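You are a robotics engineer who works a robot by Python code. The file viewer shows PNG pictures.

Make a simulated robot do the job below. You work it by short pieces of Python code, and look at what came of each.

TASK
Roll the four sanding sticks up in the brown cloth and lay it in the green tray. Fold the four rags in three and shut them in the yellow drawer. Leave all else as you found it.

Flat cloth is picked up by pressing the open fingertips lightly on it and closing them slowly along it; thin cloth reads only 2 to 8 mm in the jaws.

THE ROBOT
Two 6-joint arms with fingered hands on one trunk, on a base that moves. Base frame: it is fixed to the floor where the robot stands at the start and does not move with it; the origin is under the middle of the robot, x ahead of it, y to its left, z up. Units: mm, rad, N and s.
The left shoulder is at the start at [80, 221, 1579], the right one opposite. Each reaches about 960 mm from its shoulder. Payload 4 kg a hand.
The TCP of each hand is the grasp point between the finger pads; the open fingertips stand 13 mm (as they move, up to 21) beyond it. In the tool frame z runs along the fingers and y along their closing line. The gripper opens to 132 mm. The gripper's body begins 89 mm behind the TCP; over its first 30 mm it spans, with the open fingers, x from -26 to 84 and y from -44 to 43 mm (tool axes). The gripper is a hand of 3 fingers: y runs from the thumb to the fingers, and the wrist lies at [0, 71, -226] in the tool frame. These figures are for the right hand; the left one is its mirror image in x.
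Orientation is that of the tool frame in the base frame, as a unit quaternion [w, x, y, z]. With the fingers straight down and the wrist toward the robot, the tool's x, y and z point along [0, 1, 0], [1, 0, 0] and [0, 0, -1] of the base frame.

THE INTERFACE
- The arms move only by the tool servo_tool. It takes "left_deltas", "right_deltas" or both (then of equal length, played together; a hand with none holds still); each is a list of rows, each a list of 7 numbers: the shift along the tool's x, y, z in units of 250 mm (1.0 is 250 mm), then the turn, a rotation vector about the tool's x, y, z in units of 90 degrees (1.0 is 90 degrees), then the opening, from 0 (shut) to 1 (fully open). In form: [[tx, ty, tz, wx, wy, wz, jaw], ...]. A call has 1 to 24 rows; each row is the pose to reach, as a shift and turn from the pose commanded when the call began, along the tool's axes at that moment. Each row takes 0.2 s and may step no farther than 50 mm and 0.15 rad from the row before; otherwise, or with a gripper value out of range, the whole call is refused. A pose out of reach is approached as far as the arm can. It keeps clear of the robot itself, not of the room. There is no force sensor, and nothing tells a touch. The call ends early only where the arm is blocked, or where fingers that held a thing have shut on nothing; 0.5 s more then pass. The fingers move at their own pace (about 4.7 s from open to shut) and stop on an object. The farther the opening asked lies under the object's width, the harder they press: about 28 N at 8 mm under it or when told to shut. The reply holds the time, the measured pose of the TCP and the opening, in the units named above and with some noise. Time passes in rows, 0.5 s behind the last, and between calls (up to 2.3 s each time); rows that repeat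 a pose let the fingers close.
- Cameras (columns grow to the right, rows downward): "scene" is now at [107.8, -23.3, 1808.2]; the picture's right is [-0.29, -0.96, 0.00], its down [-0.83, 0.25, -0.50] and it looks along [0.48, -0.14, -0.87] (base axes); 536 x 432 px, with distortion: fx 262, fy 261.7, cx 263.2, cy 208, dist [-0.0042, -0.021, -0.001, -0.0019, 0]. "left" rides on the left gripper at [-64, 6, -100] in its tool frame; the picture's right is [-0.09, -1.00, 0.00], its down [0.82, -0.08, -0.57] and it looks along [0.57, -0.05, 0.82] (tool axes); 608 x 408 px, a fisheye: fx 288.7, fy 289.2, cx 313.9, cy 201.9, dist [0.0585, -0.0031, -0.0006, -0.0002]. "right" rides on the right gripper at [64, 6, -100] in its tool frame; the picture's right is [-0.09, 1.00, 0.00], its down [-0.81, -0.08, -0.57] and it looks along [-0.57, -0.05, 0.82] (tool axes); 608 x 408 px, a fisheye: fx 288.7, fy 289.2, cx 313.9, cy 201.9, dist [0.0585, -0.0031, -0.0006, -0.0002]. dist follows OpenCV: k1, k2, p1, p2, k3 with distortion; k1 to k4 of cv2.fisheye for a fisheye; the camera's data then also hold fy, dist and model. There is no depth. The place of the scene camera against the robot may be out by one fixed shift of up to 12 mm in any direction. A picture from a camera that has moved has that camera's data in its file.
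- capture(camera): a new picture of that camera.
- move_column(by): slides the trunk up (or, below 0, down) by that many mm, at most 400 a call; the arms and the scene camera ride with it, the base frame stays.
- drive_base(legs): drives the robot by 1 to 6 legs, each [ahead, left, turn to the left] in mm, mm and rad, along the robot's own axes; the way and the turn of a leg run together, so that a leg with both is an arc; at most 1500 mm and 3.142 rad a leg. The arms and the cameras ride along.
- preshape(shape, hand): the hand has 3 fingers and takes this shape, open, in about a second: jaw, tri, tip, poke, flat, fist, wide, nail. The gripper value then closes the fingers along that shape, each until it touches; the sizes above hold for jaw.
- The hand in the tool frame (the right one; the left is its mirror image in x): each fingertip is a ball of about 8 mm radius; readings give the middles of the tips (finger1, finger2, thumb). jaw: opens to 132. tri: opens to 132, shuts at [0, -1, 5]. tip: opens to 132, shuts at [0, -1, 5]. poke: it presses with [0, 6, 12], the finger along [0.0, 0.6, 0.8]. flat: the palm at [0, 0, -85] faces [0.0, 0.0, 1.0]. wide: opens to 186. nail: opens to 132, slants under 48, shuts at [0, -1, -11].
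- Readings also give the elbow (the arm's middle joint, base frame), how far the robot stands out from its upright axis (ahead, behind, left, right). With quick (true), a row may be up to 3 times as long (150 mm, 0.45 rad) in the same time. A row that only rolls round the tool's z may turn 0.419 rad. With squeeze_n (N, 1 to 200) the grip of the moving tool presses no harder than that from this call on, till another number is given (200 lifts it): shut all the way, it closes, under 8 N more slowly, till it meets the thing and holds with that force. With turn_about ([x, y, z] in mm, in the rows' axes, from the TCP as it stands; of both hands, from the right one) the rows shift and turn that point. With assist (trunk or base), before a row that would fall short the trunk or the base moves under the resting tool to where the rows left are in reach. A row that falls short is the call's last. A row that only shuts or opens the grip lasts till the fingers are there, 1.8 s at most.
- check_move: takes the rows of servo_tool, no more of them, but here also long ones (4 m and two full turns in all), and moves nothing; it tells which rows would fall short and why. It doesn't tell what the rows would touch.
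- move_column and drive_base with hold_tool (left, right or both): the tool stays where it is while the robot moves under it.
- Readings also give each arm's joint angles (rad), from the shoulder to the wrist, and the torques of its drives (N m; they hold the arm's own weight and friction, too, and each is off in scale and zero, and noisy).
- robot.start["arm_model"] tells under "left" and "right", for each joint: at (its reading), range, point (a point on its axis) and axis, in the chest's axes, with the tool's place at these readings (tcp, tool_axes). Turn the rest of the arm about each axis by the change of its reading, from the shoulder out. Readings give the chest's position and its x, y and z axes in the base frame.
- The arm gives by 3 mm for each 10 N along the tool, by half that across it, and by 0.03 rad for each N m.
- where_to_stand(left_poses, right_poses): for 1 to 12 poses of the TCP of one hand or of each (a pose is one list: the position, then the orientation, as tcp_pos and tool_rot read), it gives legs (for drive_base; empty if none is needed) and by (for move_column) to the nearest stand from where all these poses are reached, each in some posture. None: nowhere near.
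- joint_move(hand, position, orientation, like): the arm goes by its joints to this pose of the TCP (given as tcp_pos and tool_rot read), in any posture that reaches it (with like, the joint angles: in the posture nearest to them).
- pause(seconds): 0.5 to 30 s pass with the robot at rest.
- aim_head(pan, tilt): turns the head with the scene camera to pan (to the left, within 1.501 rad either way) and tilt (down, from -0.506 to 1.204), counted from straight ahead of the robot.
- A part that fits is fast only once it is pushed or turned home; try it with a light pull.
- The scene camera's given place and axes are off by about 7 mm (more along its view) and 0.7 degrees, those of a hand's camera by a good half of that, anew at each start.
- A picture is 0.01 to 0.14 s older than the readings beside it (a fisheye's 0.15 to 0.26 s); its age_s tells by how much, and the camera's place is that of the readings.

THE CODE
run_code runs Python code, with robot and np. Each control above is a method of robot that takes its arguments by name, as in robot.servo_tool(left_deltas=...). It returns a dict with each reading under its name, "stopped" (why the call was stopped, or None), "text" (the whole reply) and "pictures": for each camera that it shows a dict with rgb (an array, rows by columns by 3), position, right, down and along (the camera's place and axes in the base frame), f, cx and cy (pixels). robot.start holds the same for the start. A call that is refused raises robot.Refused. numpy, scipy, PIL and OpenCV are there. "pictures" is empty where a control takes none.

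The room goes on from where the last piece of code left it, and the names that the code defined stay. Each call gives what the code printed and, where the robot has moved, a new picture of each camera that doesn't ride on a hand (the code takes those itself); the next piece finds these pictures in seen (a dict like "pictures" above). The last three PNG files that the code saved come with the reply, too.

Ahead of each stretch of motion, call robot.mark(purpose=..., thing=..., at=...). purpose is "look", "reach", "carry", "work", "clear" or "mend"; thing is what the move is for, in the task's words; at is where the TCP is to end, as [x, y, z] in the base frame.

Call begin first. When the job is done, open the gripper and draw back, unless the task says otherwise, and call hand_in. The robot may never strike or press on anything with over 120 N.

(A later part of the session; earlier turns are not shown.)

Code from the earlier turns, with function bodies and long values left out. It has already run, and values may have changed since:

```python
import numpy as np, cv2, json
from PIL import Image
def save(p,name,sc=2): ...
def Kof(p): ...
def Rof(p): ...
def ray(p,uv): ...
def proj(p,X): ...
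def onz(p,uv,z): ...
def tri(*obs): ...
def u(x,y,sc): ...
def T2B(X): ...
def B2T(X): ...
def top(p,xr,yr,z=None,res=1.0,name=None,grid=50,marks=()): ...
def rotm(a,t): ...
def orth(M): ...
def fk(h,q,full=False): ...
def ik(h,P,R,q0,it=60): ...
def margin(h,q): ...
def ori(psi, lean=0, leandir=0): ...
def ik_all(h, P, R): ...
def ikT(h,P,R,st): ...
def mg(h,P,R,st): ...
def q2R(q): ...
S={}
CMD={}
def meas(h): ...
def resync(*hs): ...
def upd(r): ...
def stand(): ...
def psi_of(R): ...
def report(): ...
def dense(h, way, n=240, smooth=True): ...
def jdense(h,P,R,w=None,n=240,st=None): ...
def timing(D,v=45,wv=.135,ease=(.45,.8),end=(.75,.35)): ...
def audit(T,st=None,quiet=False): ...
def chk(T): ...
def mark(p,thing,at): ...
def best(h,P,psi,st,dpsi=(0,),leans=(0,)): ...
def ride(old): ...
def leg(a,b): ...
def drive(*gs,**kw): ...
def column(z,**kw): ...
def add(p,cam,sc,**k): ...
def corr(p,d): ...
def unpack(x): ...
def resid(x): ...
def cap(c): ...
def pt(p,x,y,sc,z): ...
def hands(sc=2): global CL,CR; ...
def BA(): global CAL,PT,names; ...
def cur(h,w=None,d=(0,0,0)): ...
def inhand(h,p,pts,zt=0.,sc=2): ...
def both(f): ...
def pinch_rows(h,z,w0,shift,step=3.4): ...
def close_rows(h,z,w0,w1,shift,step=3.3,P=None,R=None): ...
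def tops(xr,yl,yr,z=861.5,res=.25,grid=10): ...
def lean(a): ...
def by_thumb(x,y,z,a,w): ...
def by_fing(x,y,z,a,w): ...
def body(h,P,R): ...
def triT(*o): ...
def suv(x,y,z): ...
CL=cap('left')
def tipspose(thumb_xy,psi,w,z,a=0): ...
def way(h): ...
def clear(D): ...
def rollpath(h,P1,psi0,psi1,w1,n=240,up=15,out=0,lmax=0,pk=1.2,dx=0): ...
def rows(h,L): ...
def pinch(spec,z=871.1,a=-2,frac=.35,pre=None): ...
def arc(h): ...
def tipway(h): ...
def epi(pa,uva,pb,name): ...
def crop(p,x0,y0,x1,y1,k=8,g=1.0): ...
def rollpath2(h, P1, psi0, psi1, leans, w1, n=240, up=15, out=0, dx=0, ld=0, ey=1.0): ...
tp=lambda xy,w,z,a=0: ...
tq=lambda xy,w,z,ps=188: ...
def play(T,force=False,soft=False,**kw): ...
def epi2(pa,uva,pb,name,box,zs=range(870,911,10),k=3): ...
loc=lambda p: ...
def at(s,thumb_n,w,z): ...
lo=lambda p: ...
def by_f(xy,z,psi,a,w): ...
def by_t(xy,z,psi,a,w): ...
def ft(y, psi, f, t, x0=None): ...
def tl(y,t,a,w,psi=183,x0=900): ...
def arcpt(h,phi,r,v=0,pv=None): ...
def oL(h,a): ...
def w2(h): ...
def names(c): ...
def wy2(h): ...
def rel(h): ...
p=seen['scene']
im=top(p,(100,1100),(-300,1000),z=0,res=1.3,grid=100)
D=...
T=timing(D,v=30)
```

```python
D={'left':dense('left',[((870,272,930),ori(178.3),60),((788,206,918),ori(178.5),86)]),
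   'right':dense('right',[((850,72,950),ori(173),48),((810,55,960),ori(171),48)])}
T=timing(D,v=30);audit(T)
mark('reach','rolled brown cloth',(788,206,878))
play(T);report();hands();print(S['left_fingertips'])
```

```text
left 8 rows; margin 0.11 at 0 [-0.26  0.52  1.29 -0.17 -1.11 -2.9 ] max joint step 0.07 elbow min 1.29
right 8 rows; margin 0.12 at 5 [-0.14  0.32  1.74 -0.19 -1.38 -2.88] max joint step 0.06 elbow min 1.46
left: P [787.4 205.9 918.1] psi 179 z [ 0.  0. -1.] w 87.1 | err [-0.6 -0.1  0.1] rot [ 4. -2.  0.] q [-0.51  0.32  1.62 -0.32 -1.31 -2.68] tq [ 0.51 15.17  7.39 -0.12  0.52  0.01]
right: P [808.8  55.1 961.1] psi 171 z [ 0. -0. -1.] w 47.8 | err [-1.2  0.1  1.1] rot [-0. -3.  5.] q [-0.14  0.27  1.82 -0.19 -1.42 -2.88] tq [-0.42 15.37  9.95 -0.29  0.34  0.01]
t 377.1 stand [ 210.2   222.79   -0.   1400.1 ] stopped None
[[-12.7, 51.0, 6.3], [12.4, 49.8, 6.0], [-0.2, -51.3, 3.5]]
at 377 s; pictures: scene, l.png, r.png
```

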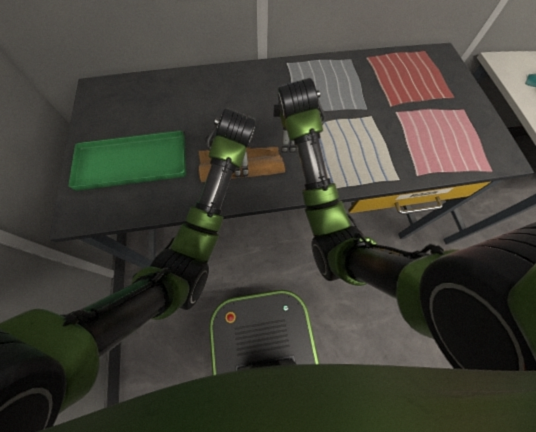

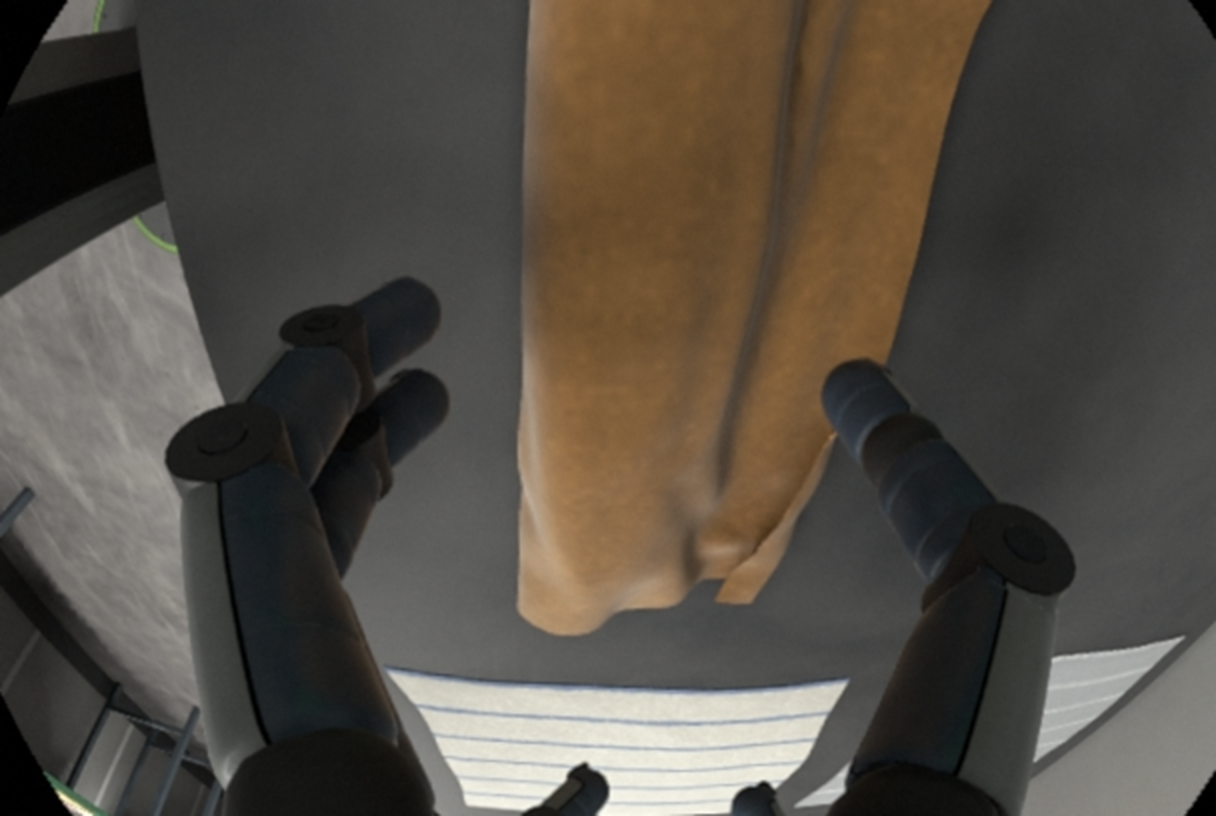

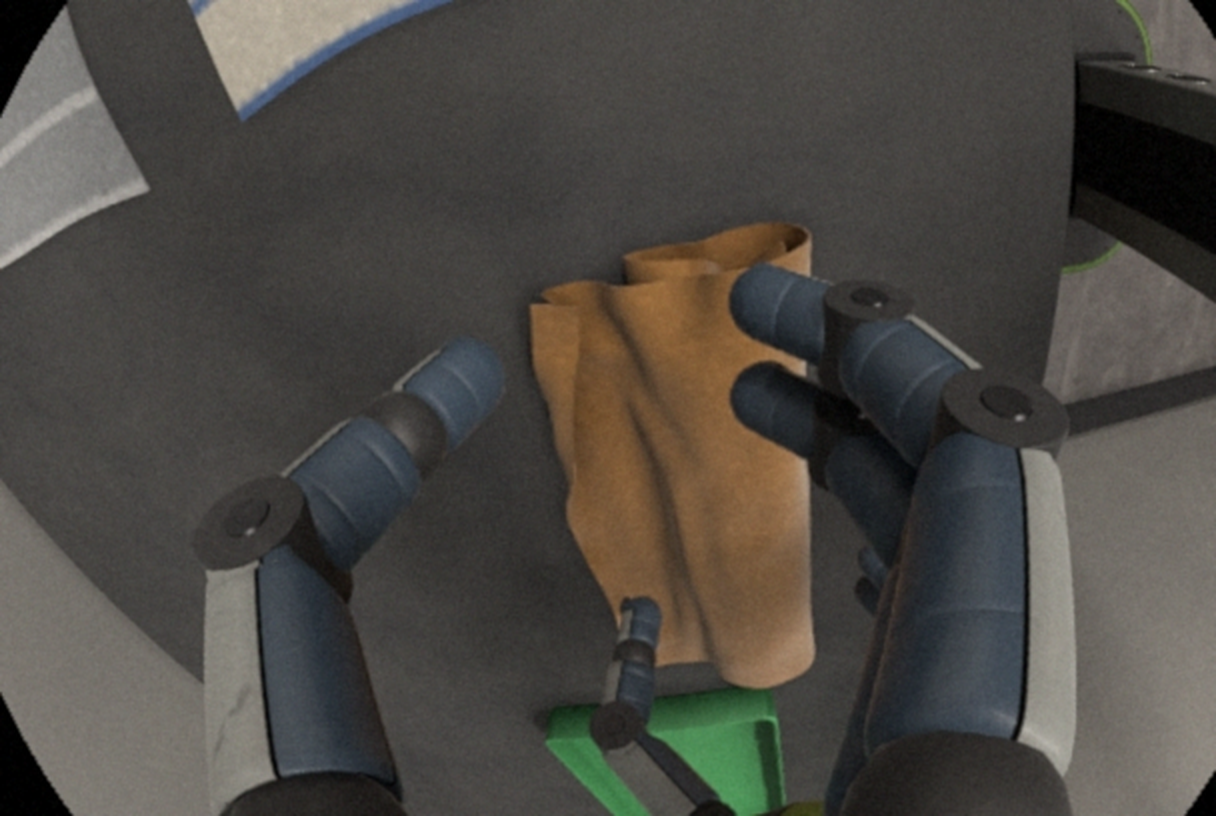

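```python
for uv in ((530,10),(523,200),(521,350),(519,450)): print('near',pt(CL,*uv,2,876))
for uv in ((800,10),(777,200),(745,370),(720,480)): print('far',pt(CL,*uv,2,877))
for uv in ((990,5),(925,220),(890,350)): print('tail',pt(CL,*uv,2,864))
Image.fromarray(np.hstack([crop(CR,500,180,860,420,k=5,g=.7)])).save('t1.png')
```

```text
near [758.93 279.62 876.  ]
near [757.5  232.93 876.  ]
near [755.82 188.7  876.  ]
near [753.44 151.04 876.  ]
far [820.72 284.79 877.  ]
far [821.97 237.55 877.  ]
far [821.72 186.35 877.  ]
far [821.02 142.55 877.  ]
tail [877.87 299.39 864.  ]
tail [872.4 234.5 864. ]
tail [873.62 189.74 864.  ]
at 377 s; pictures: t1.png
```

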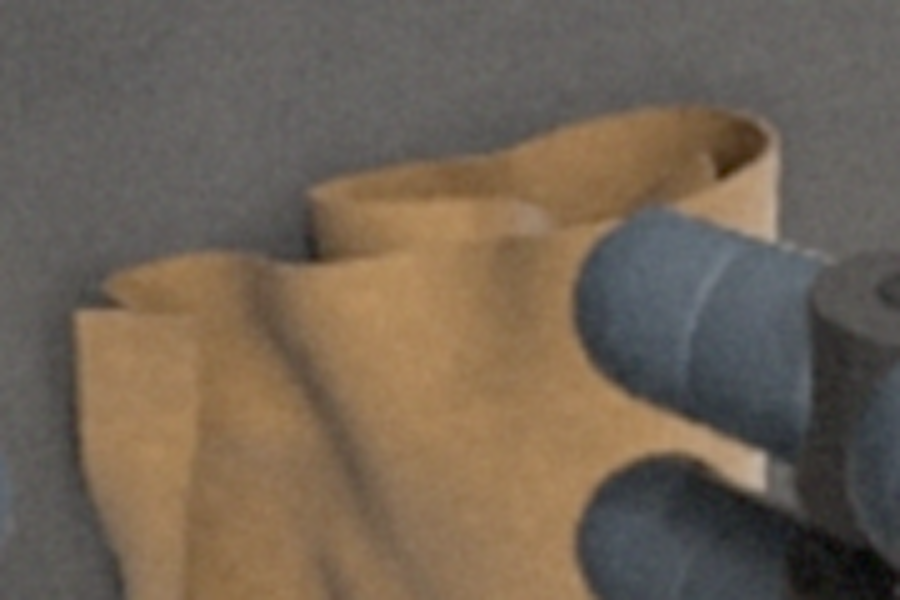

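```python
Rg=ori(178.7)
T={'left':[((789,206,z),Rg,w) for z,w in((908,86),(893,86),(882,84),(877.5,80),(877,74),(877,68),(877,62),(877,56),(877,50),(877,44),(877,38),(877,30))]}
mark('reach','rolled brown cloth',(789,206,877))
play(T,squeeze_n=12);report();hands();print(S['left_fingertips'])
```

```text
left: P [788.4 205.4 877.8] psi 179 z [ 0.  0. -1.] w 47.8 | err [-0.6 -0.6  0.8] rot [ 4. -2. -3.] q [-0.5   0.3   1.52 -0.33 -1.2  -2.64] tq [ 0.69 14.85  7.   -0.12  0.5  -0.06]
right: P [808.7  55.2 961.3] psi 171 z [ 0. -0. -1.] w 47.8 | err [-1.3  0.2  1.3] rot [-0. -3.  5.] q [-0.14  0.27  1.82 -0.19 -1.42 -2.88] tq [-0.05 15.81  9.23 -0.18  0.46 -0.02]
t 380.3 stand [ 209.91  222.84   -0.   1400.1 ] stopped None
[[-12.0, 32.0, 5.4], [12.2, 33.1, 5.6], [0.1, -30.5, 3.0]]
at 380 s; pictures: scene, l.png, r.png
```

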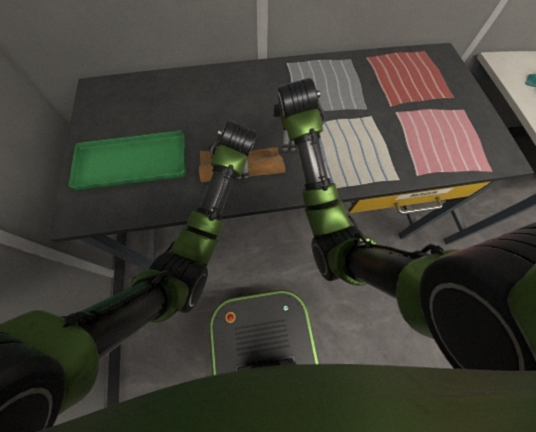

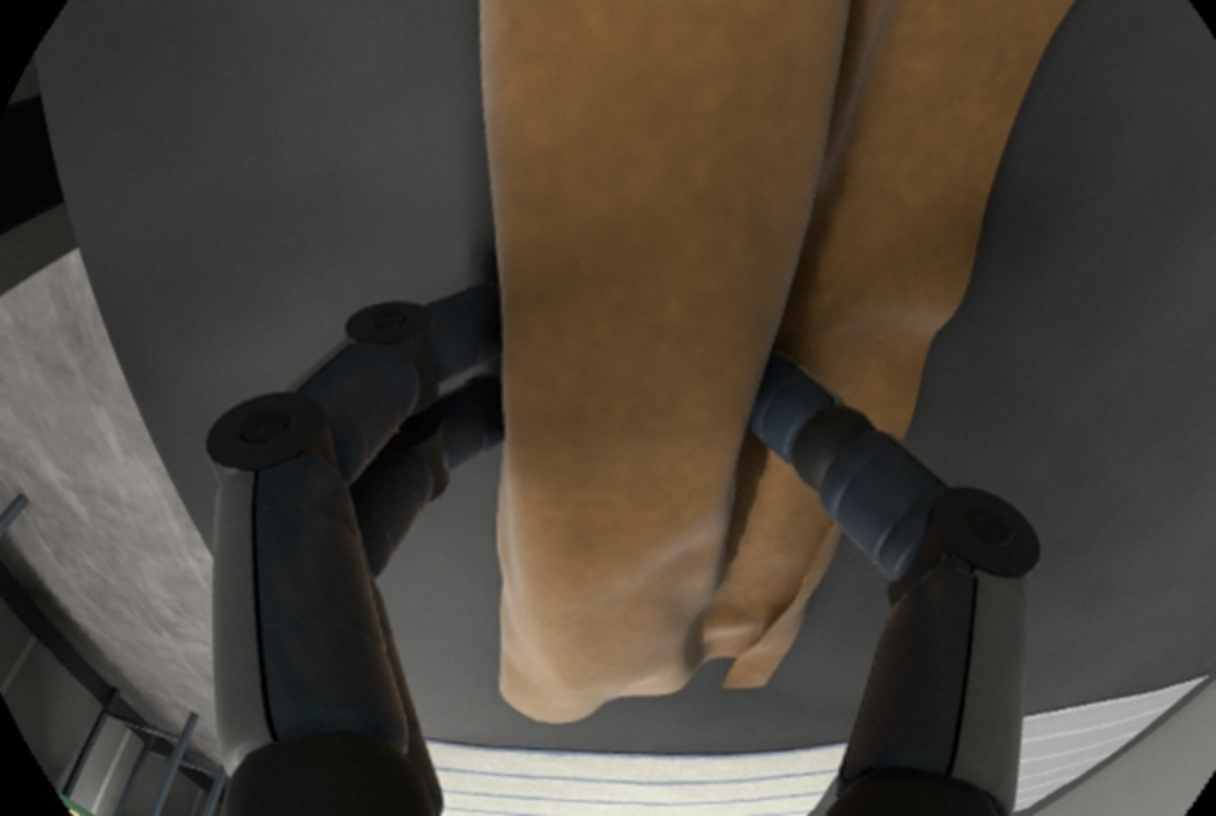

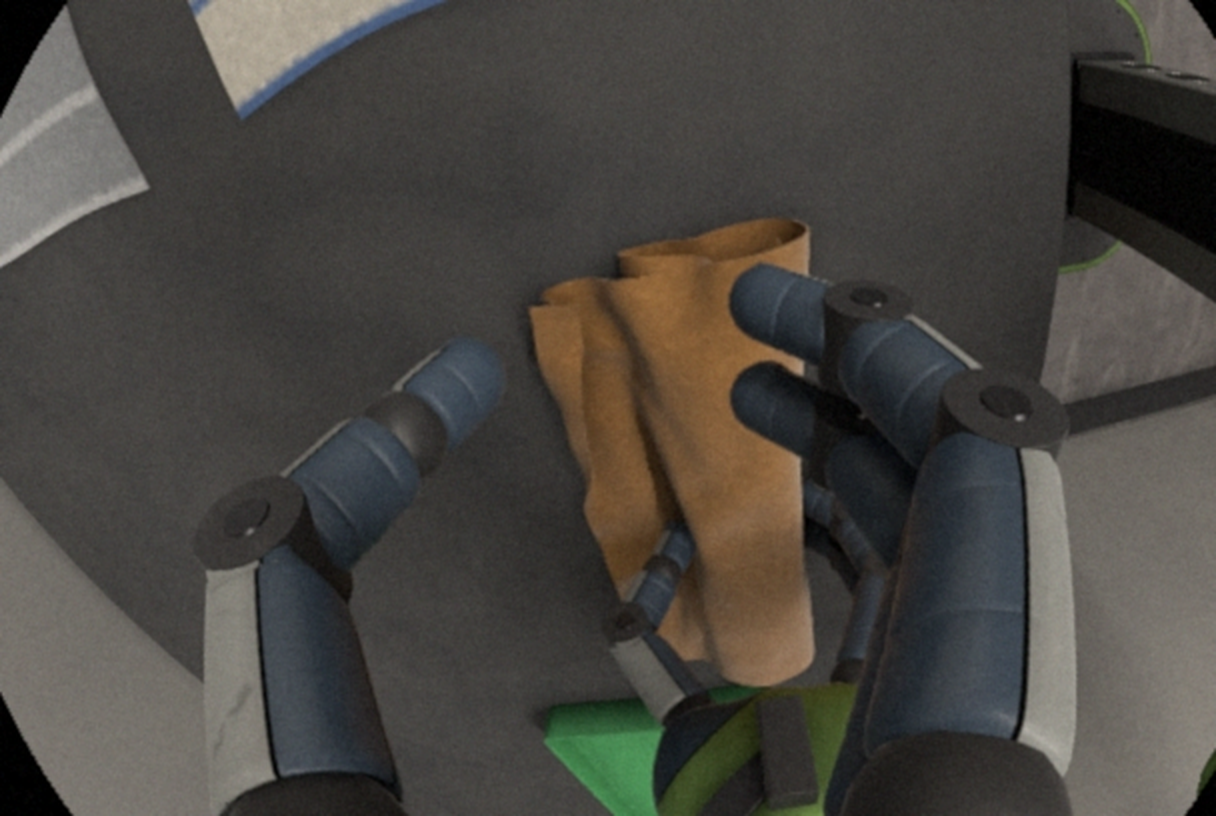

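```python
T=timing({'left':dense('left',[((789,206,900),Rg,30),((780,228,945),ori(179),30),((755,285,965),ori(179.6),30),((732,345,968),ori(180),30)])},v=lambda s:12+20*np.minimum(1,s*2.5),ease=(.5,.8),end=(.8,.5,.25));audit(T)
mark('carry','rolled brown cloth',(878,567,882))
play(T,squeeze_n=12);report();hands()
```

```text
left 11 rows; margin 0.08 at 10 [-0.26  0.12  2.04 -0.17 -1.49 -2.93] max joint step 0.09 elbow min 1.52
left: P [731.2 344.8 968.4] psi 180 z [ 0. -0. -1.] w 47.8 | err [-0.8 -0.2  0.4] rot [-3. -3. -1.] q [-0.26  0.11  2.06 -0.17 -1.49 -2.93] tq [ 0.73 11.36  7.36 -0.02  0.64 -0.05]
right: P [808.8  55.6 961.3] psi 171 z [ 0. -0. -1.] w 47.8 | err [-1.2  0.6  1.3] rot [-0. -3.  5.] q [-0.14  0.28  1.82 -0.19 -1.42 -2.88] tq [-0.17 15.67  9.69 -0.14  0.42  0.01]
t 383.0 stand [ 209.93  223.45   -0.   1400.1 ] stopped None
at 384 s; pictures: scene, l.png, r.png
```

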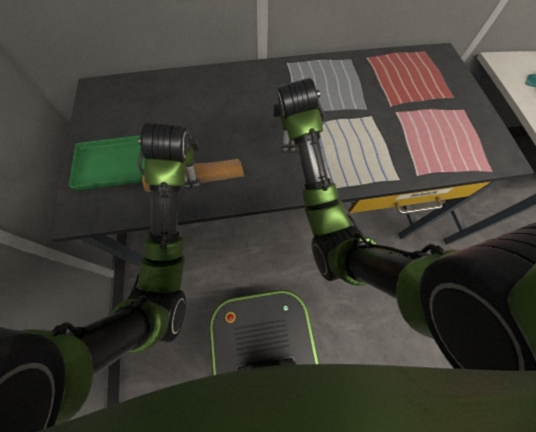

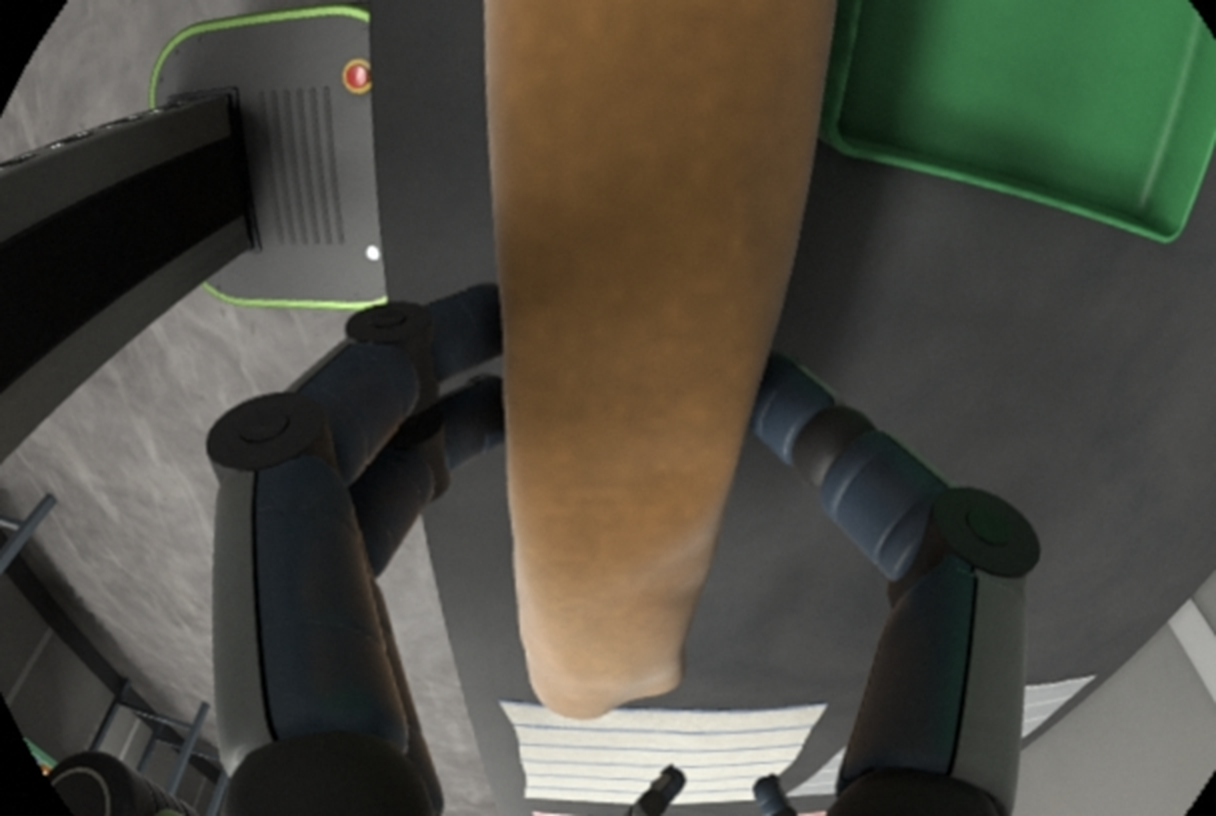

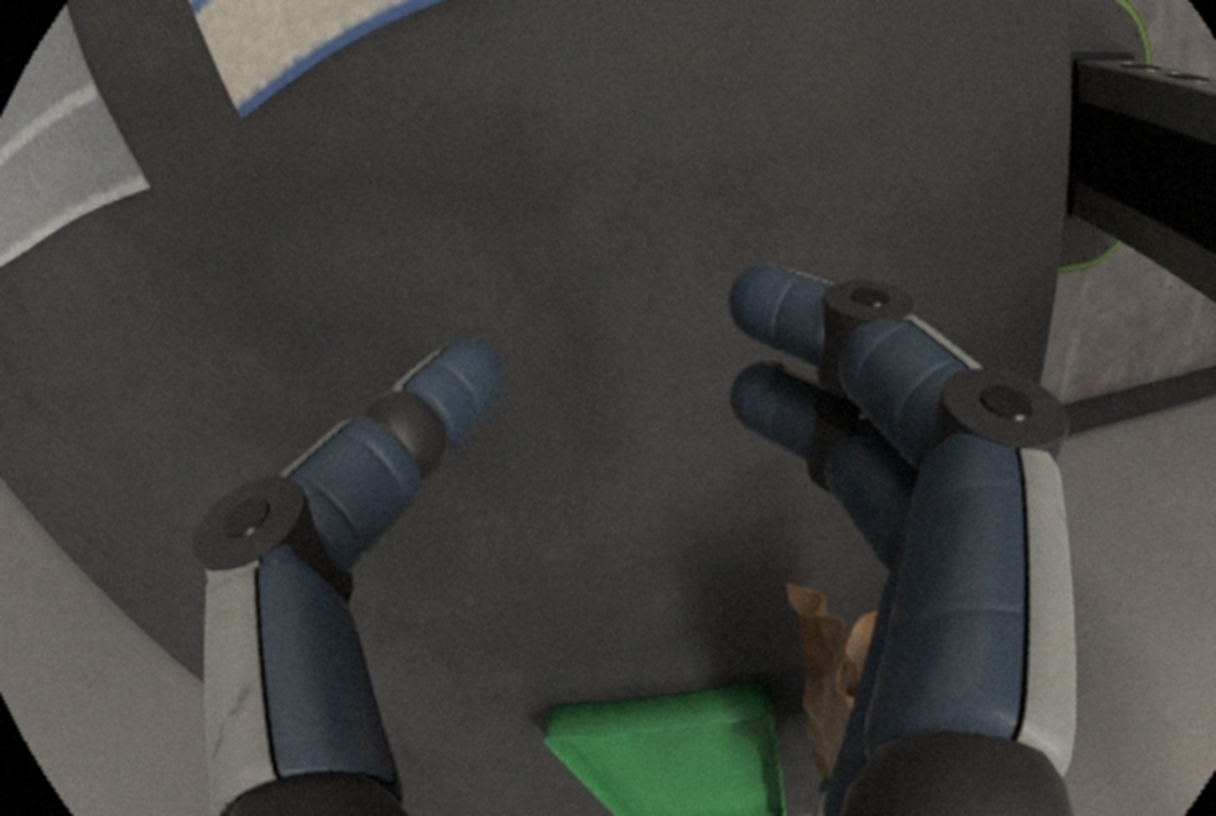

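```python
def onplane(p,uv,ax,val):
    o=B2T(p['position']);d=B2T(ray(p,uv))[0];return o+d*(val-o[ax])/d[ax]
print(onplane(CR,u(788,585,2),1,212),onplane(CR,u(825,590,2),1,212),onplane(CR,u(822,780,2),1,478),onplane(CR,u(862,615,2),1,208))
print('tray far right rim',triT((CL,u(1172,240,2)),(CR,u(546,738,2))))
print('tray near right rim',triT((CL,u(836,150,2)),(CR,u(773,720,2))))
Image.fromarray(crop(CR,700,540,940,816,k=6,g=.6)).save('t1.png')
```

```text
[773.62 212.   907.57] [758.31 212.   914.09] [757.49 478.   915.88] [746.89 208.   932.88]
tray far right rim (array([953.16, 387.29, 890.31]), array([0.6, 0.6]))
tray near right rim (array([789.39, 388.07, 894.72]), array([0.5, 0.5]))
at 384 s; pictures: t1.png
```

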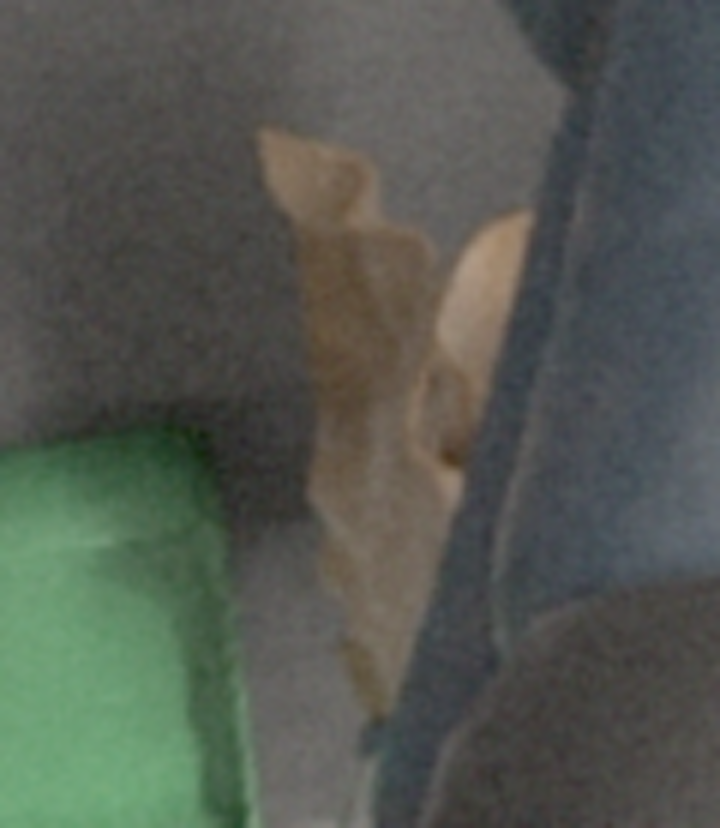

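```python
mark('carry','rolled brown cloth',(878,567,882))
st=stand();drive((st[0]+92,st[1]+222,0.0,1400));hands()
```

```text
left: P [823.4 564.7 968.8] psi 180 z [ 0. -0. -1.] w 47.8 | err [0. 0. 0.] rot [0. 0. 0.] q [-0.26  0.11  2.06 -0.17 -1.49 -2.92] tq [ 0.39 11.78  7.13 -0.06  0.74 -0.01]
right: P [901.  275.5 961.1] psi 171 z [ 0. -0. -1.] w 47.8 | err [0. 0. 0.] rot [0. 0. 0.] q [-0.14  0.28  1.82 -0.19 -1.41 -2.88] tq [ 0.05 16.03  9.2  -0.02  0.49 -0.05]
t 393.6 stand [ 301.93  443.68   -0.   1400.1 ] stopped None
at 394 s; pictures: scene, l.png, r.png
```

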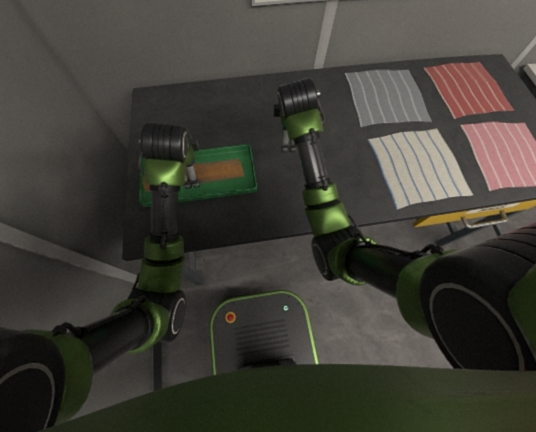

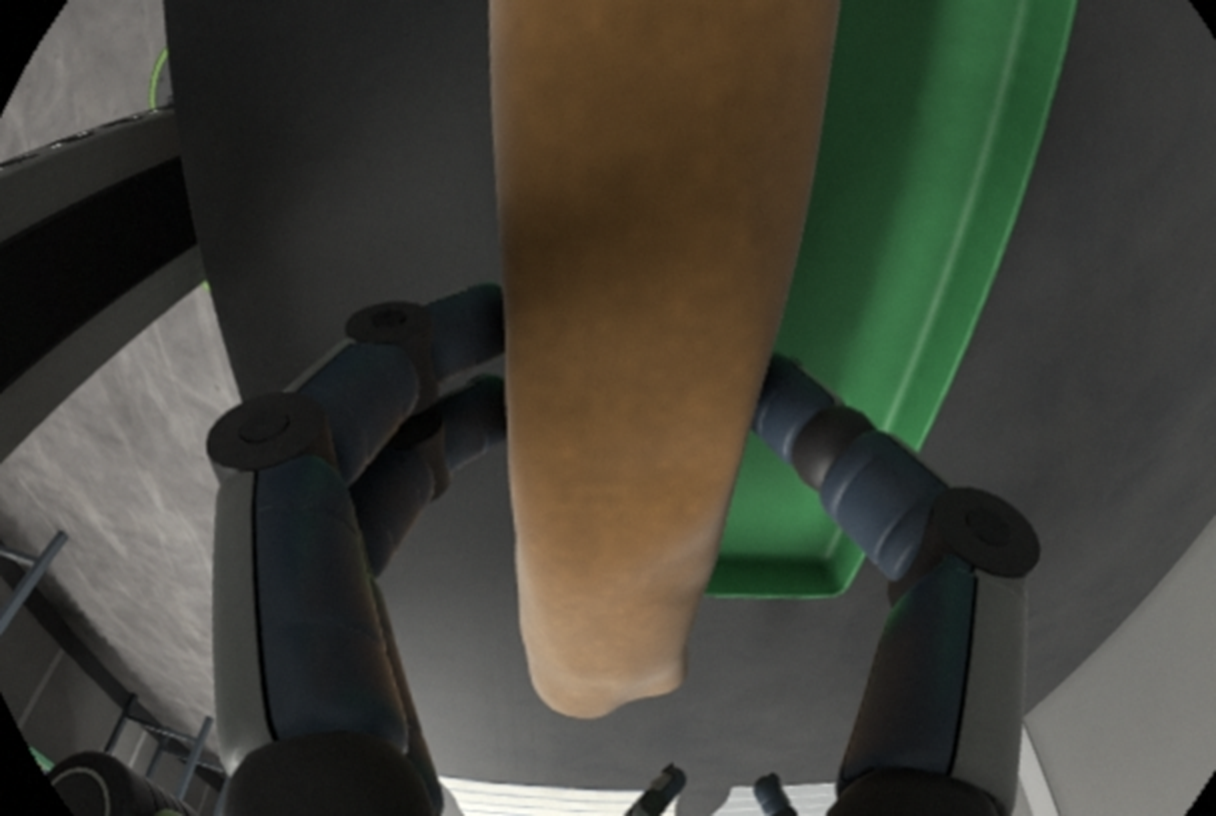

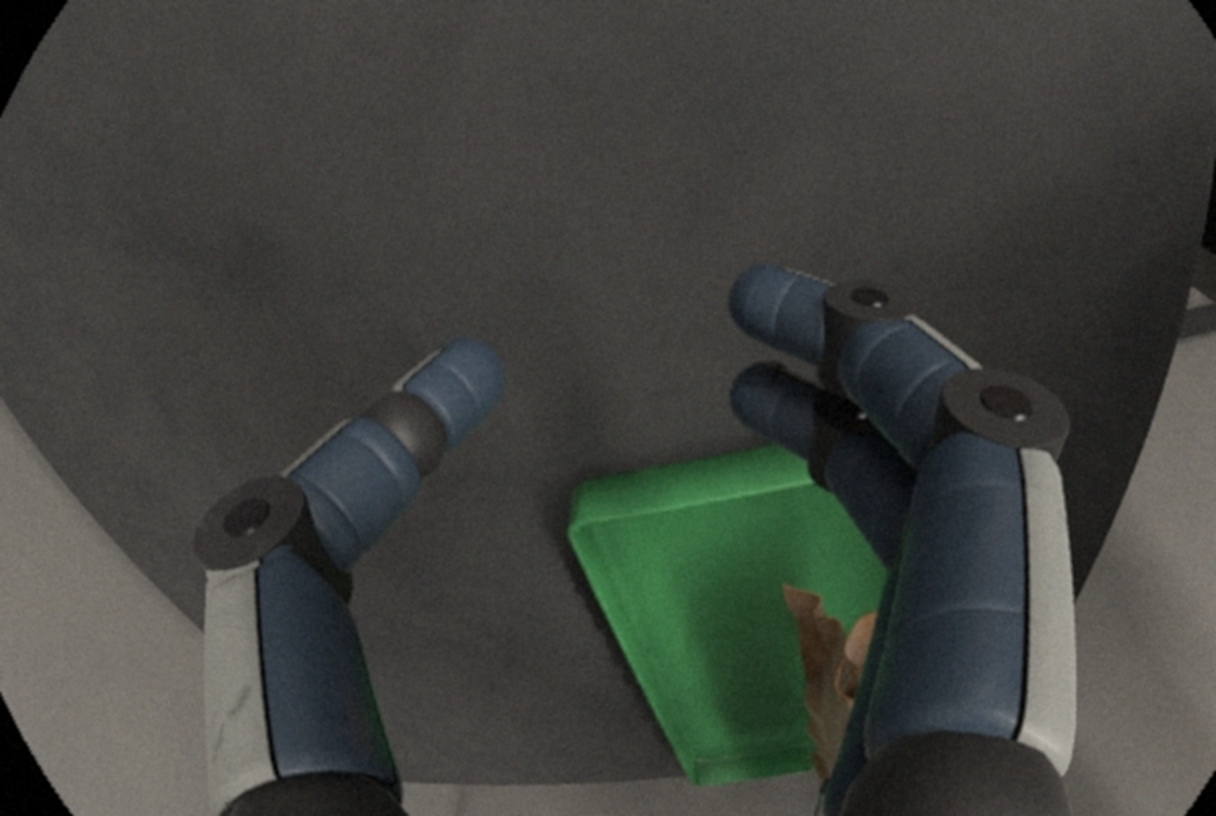

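```python
Rg=ori(180)
T=timing({'left':dense('left',[((823,567,934),Rg,30),((836,568,922),Rg,30),((853,568,911),Rg,30),((870,568,899),Rg,30),((884,568,888),Rg,30),((887,568,883.5),Rg,30)])},v=lambda s:22-10*s,ease=(.5,.8),end=(.8,.5,.3));audit(T)
play(T,squeeze_n=12,soft=True);report();hands()
```

```text
left 10 rows; margin 0.08 at 0 [-0.26  0.1   2.04 -0.17 -1.46 -2.92] max joint step 0.06 elbow min 1.69
left: P [887.7 568.5 883.4] psi 180 z [-0. -0. -1.] w 47.8 | err [ 0.7  0.5 -0.1] rot [-1.  2. -1.] q [-0.21  0.19  1.7  -0.15 -1.21 -2.92] tq [ 0.21 13.36  7.32 -0.12  0.7   0.05]
right: P [901.6 276.1 960.9] psi 171 z [ 0. -0. -1.] w 47.8 | err [ 0.6  0.6 -0.2] rot [0. 0. 0.] q [-0.14  0.28  1.82 -0.19 -1.41 -2.88] tq [ 0.15 15.16  8.96 -0.18  0.46  0.02]
t 396.2 stand [ 302.69  444.45   -0.   1400.1 ] stopped None
at 396 s; pictures: scene, l.png, r.png
```

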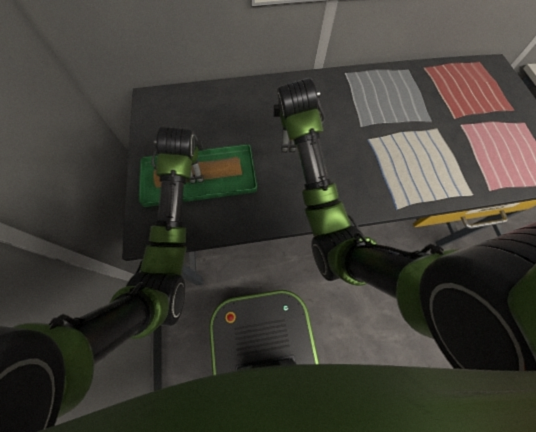

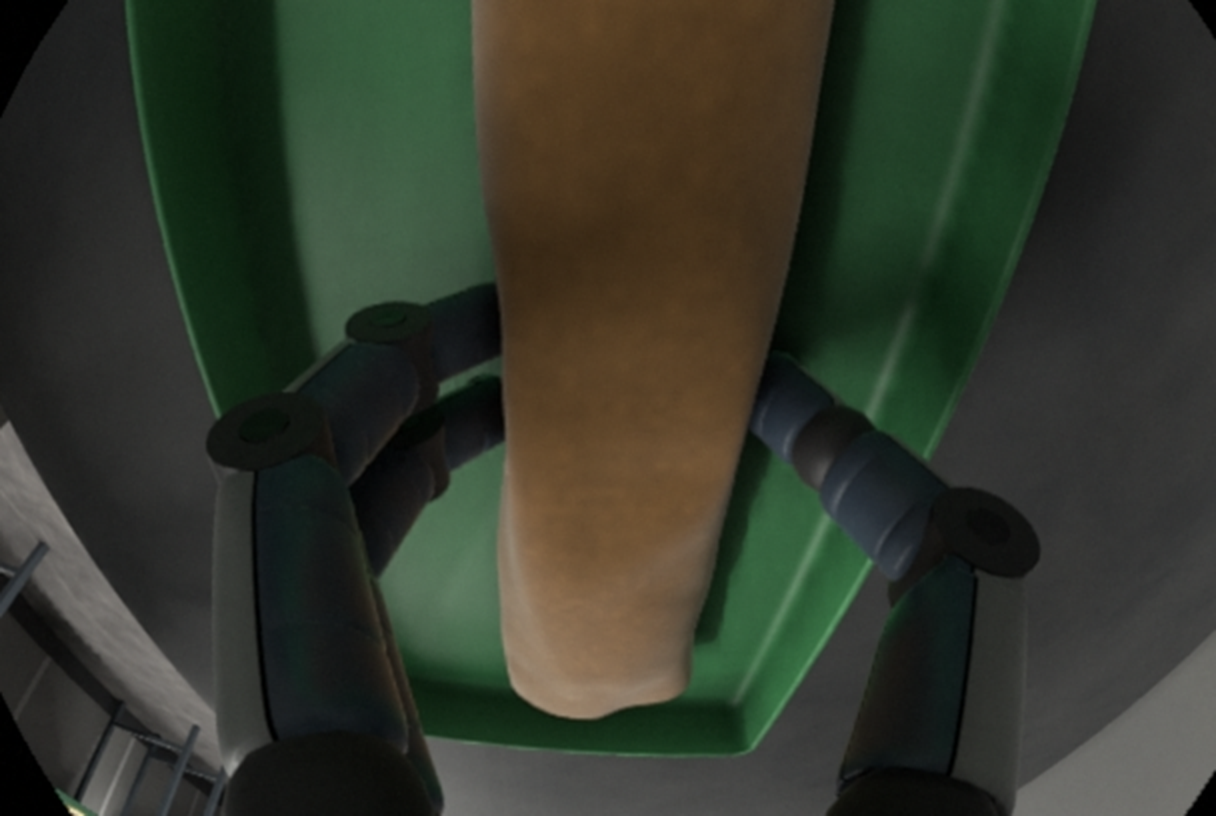

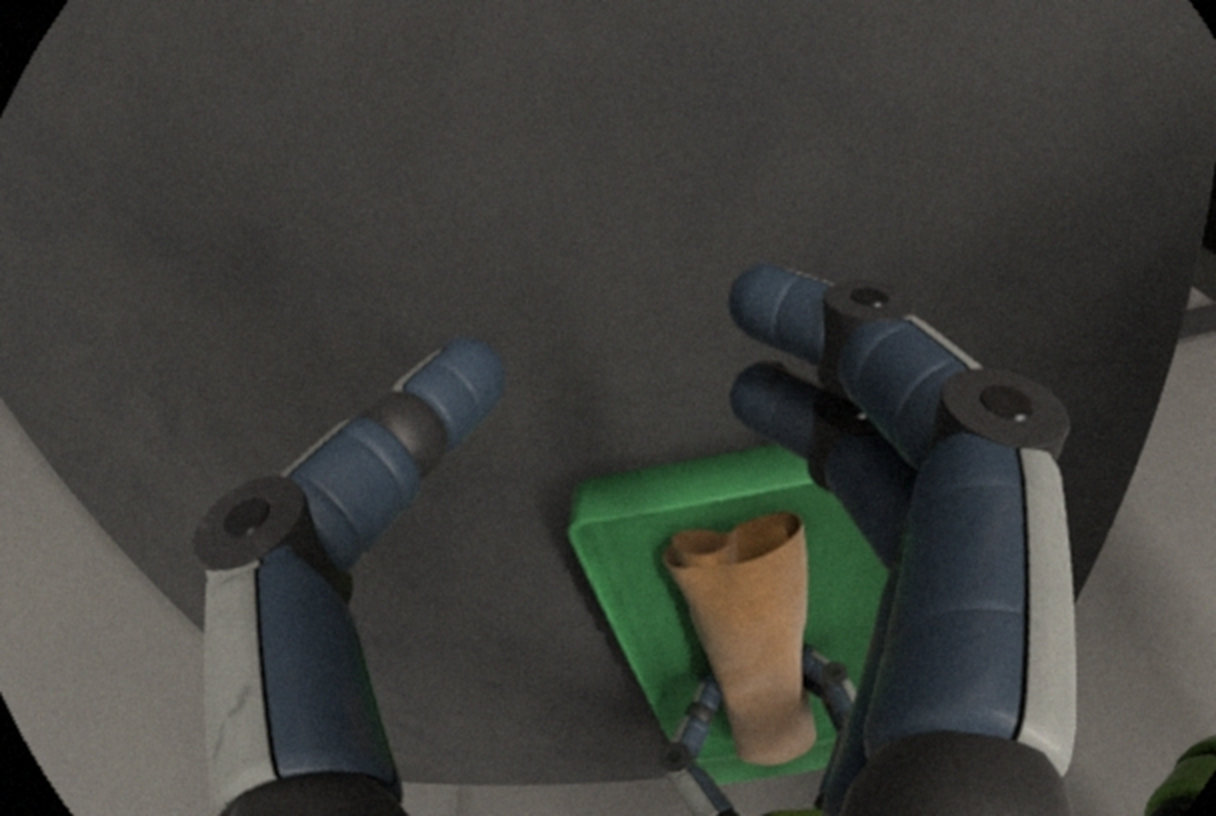

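```python
st=stand()
L=[((887,568,882),Rg,46),((887,568,882),Rg,52),((887,568,883),Rg,58),((887,568,886),Rg,64),((887,568,897),Rg,68),((886,567,916),Rg,68),((880,560,935),Rg,66),((866,548,946),Rg,60),((852,538,949),Rg,54),((st[0]+545,st[1]+90,950),Rg,49)]
P0,R0,w0=CMD['right'];P1=np.array([st[0]+545,st[1]-90,950])
Rr=[(P0+(P1-P0)*s,ori(171+9*s),49) for s in (0,0,0,0,.05,.2,.45,.72,.92,1)]
T={'left':L,'right':Rr};audit(T)
mark('clear','rolled brown cloth',L[-1][0])
play(T,soft=True,squeeze_n=25);report();hands()
```

```text
left 10 rows; margin 0.07 at 5 [-0.22  0.21  1.76 -0.15 -1.29 -2.93] max joint step 0.06 elbow min 1.68
right 10 rows; margin 0.12 at 0 [-0.14  0.28  1.8  -0.19 -1.41 -2.88] max joint step 0.05 elbow min 1.80
left: P [848.1 535.  949.1] psi 180 z [-0. -0. -1.] w 47.8 | err [ 0.4  0.5 -0.9] rot [-1.  2. -1.] q [-0.31  0.17  1.93 -0.2  -1.43 -2.87] tq [ 0.53 12.18  7.07  0.05  0.47 -0.02]
right: P [847.9 355.2 949.4] psi 180 z [ 0.01 -0.01 -1.  ] w 48.6 | err [ 0.2  0.8 -0.6] rot [-6. -5. -1.] q [-0.33  0.17  1.92 -0.22 -1.42 -2.86] tq [ 0.09 13.21  9.61 -0.01  0.35 -0.01]
t 399.6 stand [ 302.42  444.6    -0.   1400.1 ] stopped None
at 400 s; pictures: scene, l.png, r.png
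```

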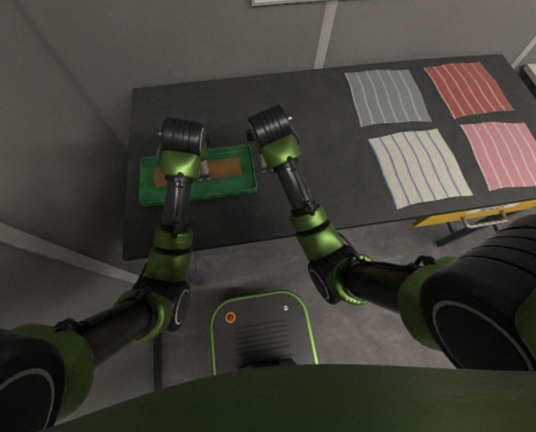

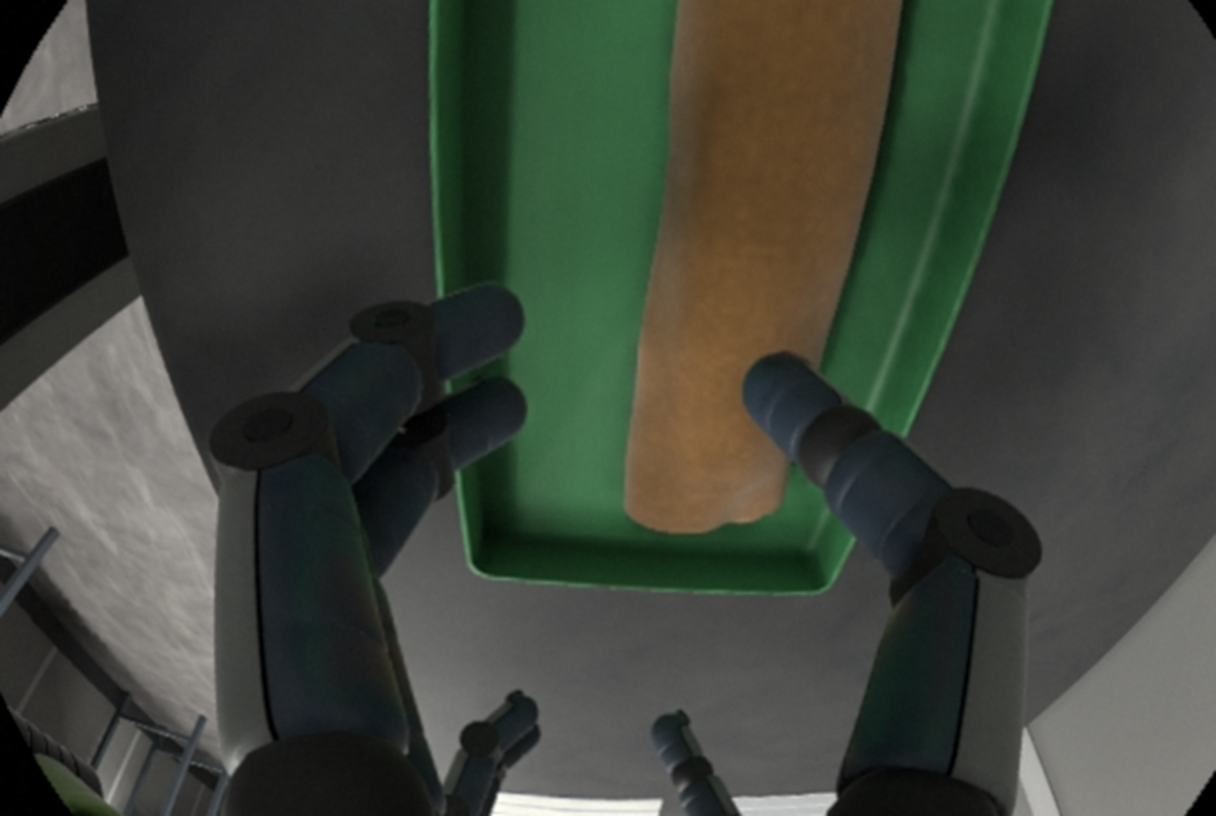

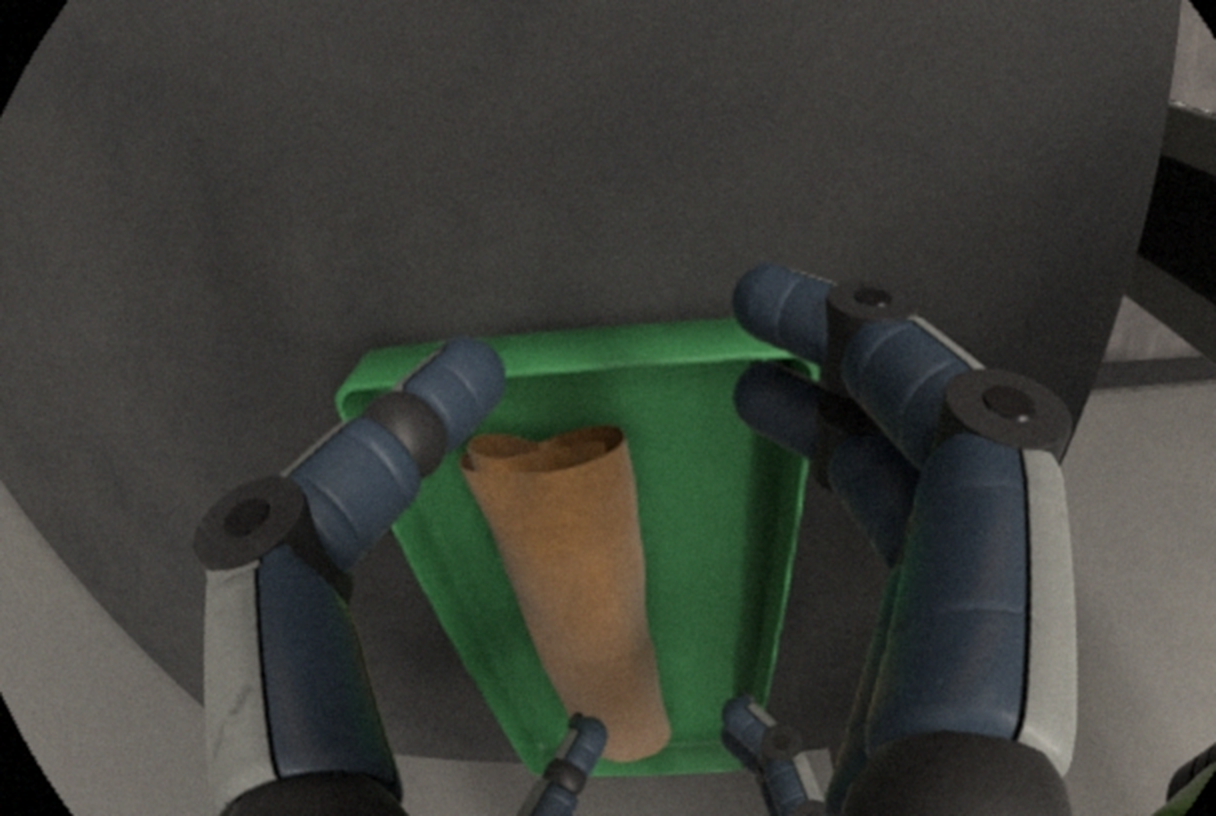

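```python
mark('reach','white rag',(845,-75,871))
drive((302,-175,0.02,1400));hands()
```

```text
left: P [842.3 -74.9 949.1] psi -180 z [-0. -0. -1.] w 48.4 | err [0. 0. 0.] rot [0. 0. 0.] q [-0.31  0.17  1.93 -0.2  -1.43 -2.87] tq [-0.08 11.91  7.31  0.04  0.57  0.01]
right: P [ 843.9 -254.6  949.7] psi -180 z [ 0. -0. -1.] w 48.6 | err [0. 0. 0.] rot [0. 0. 0.] q [-0.33  0.17  1.92 -0.21 -1.42 -2.86] tq [ 0.09 12.79  9.67 -0.31  0.42 -0.06]
t 403.3 stand [ 297.33 -169.95    0.01 1400.1 ] stopped None
at 403 s; pictures: scene, l.png, r.png
```

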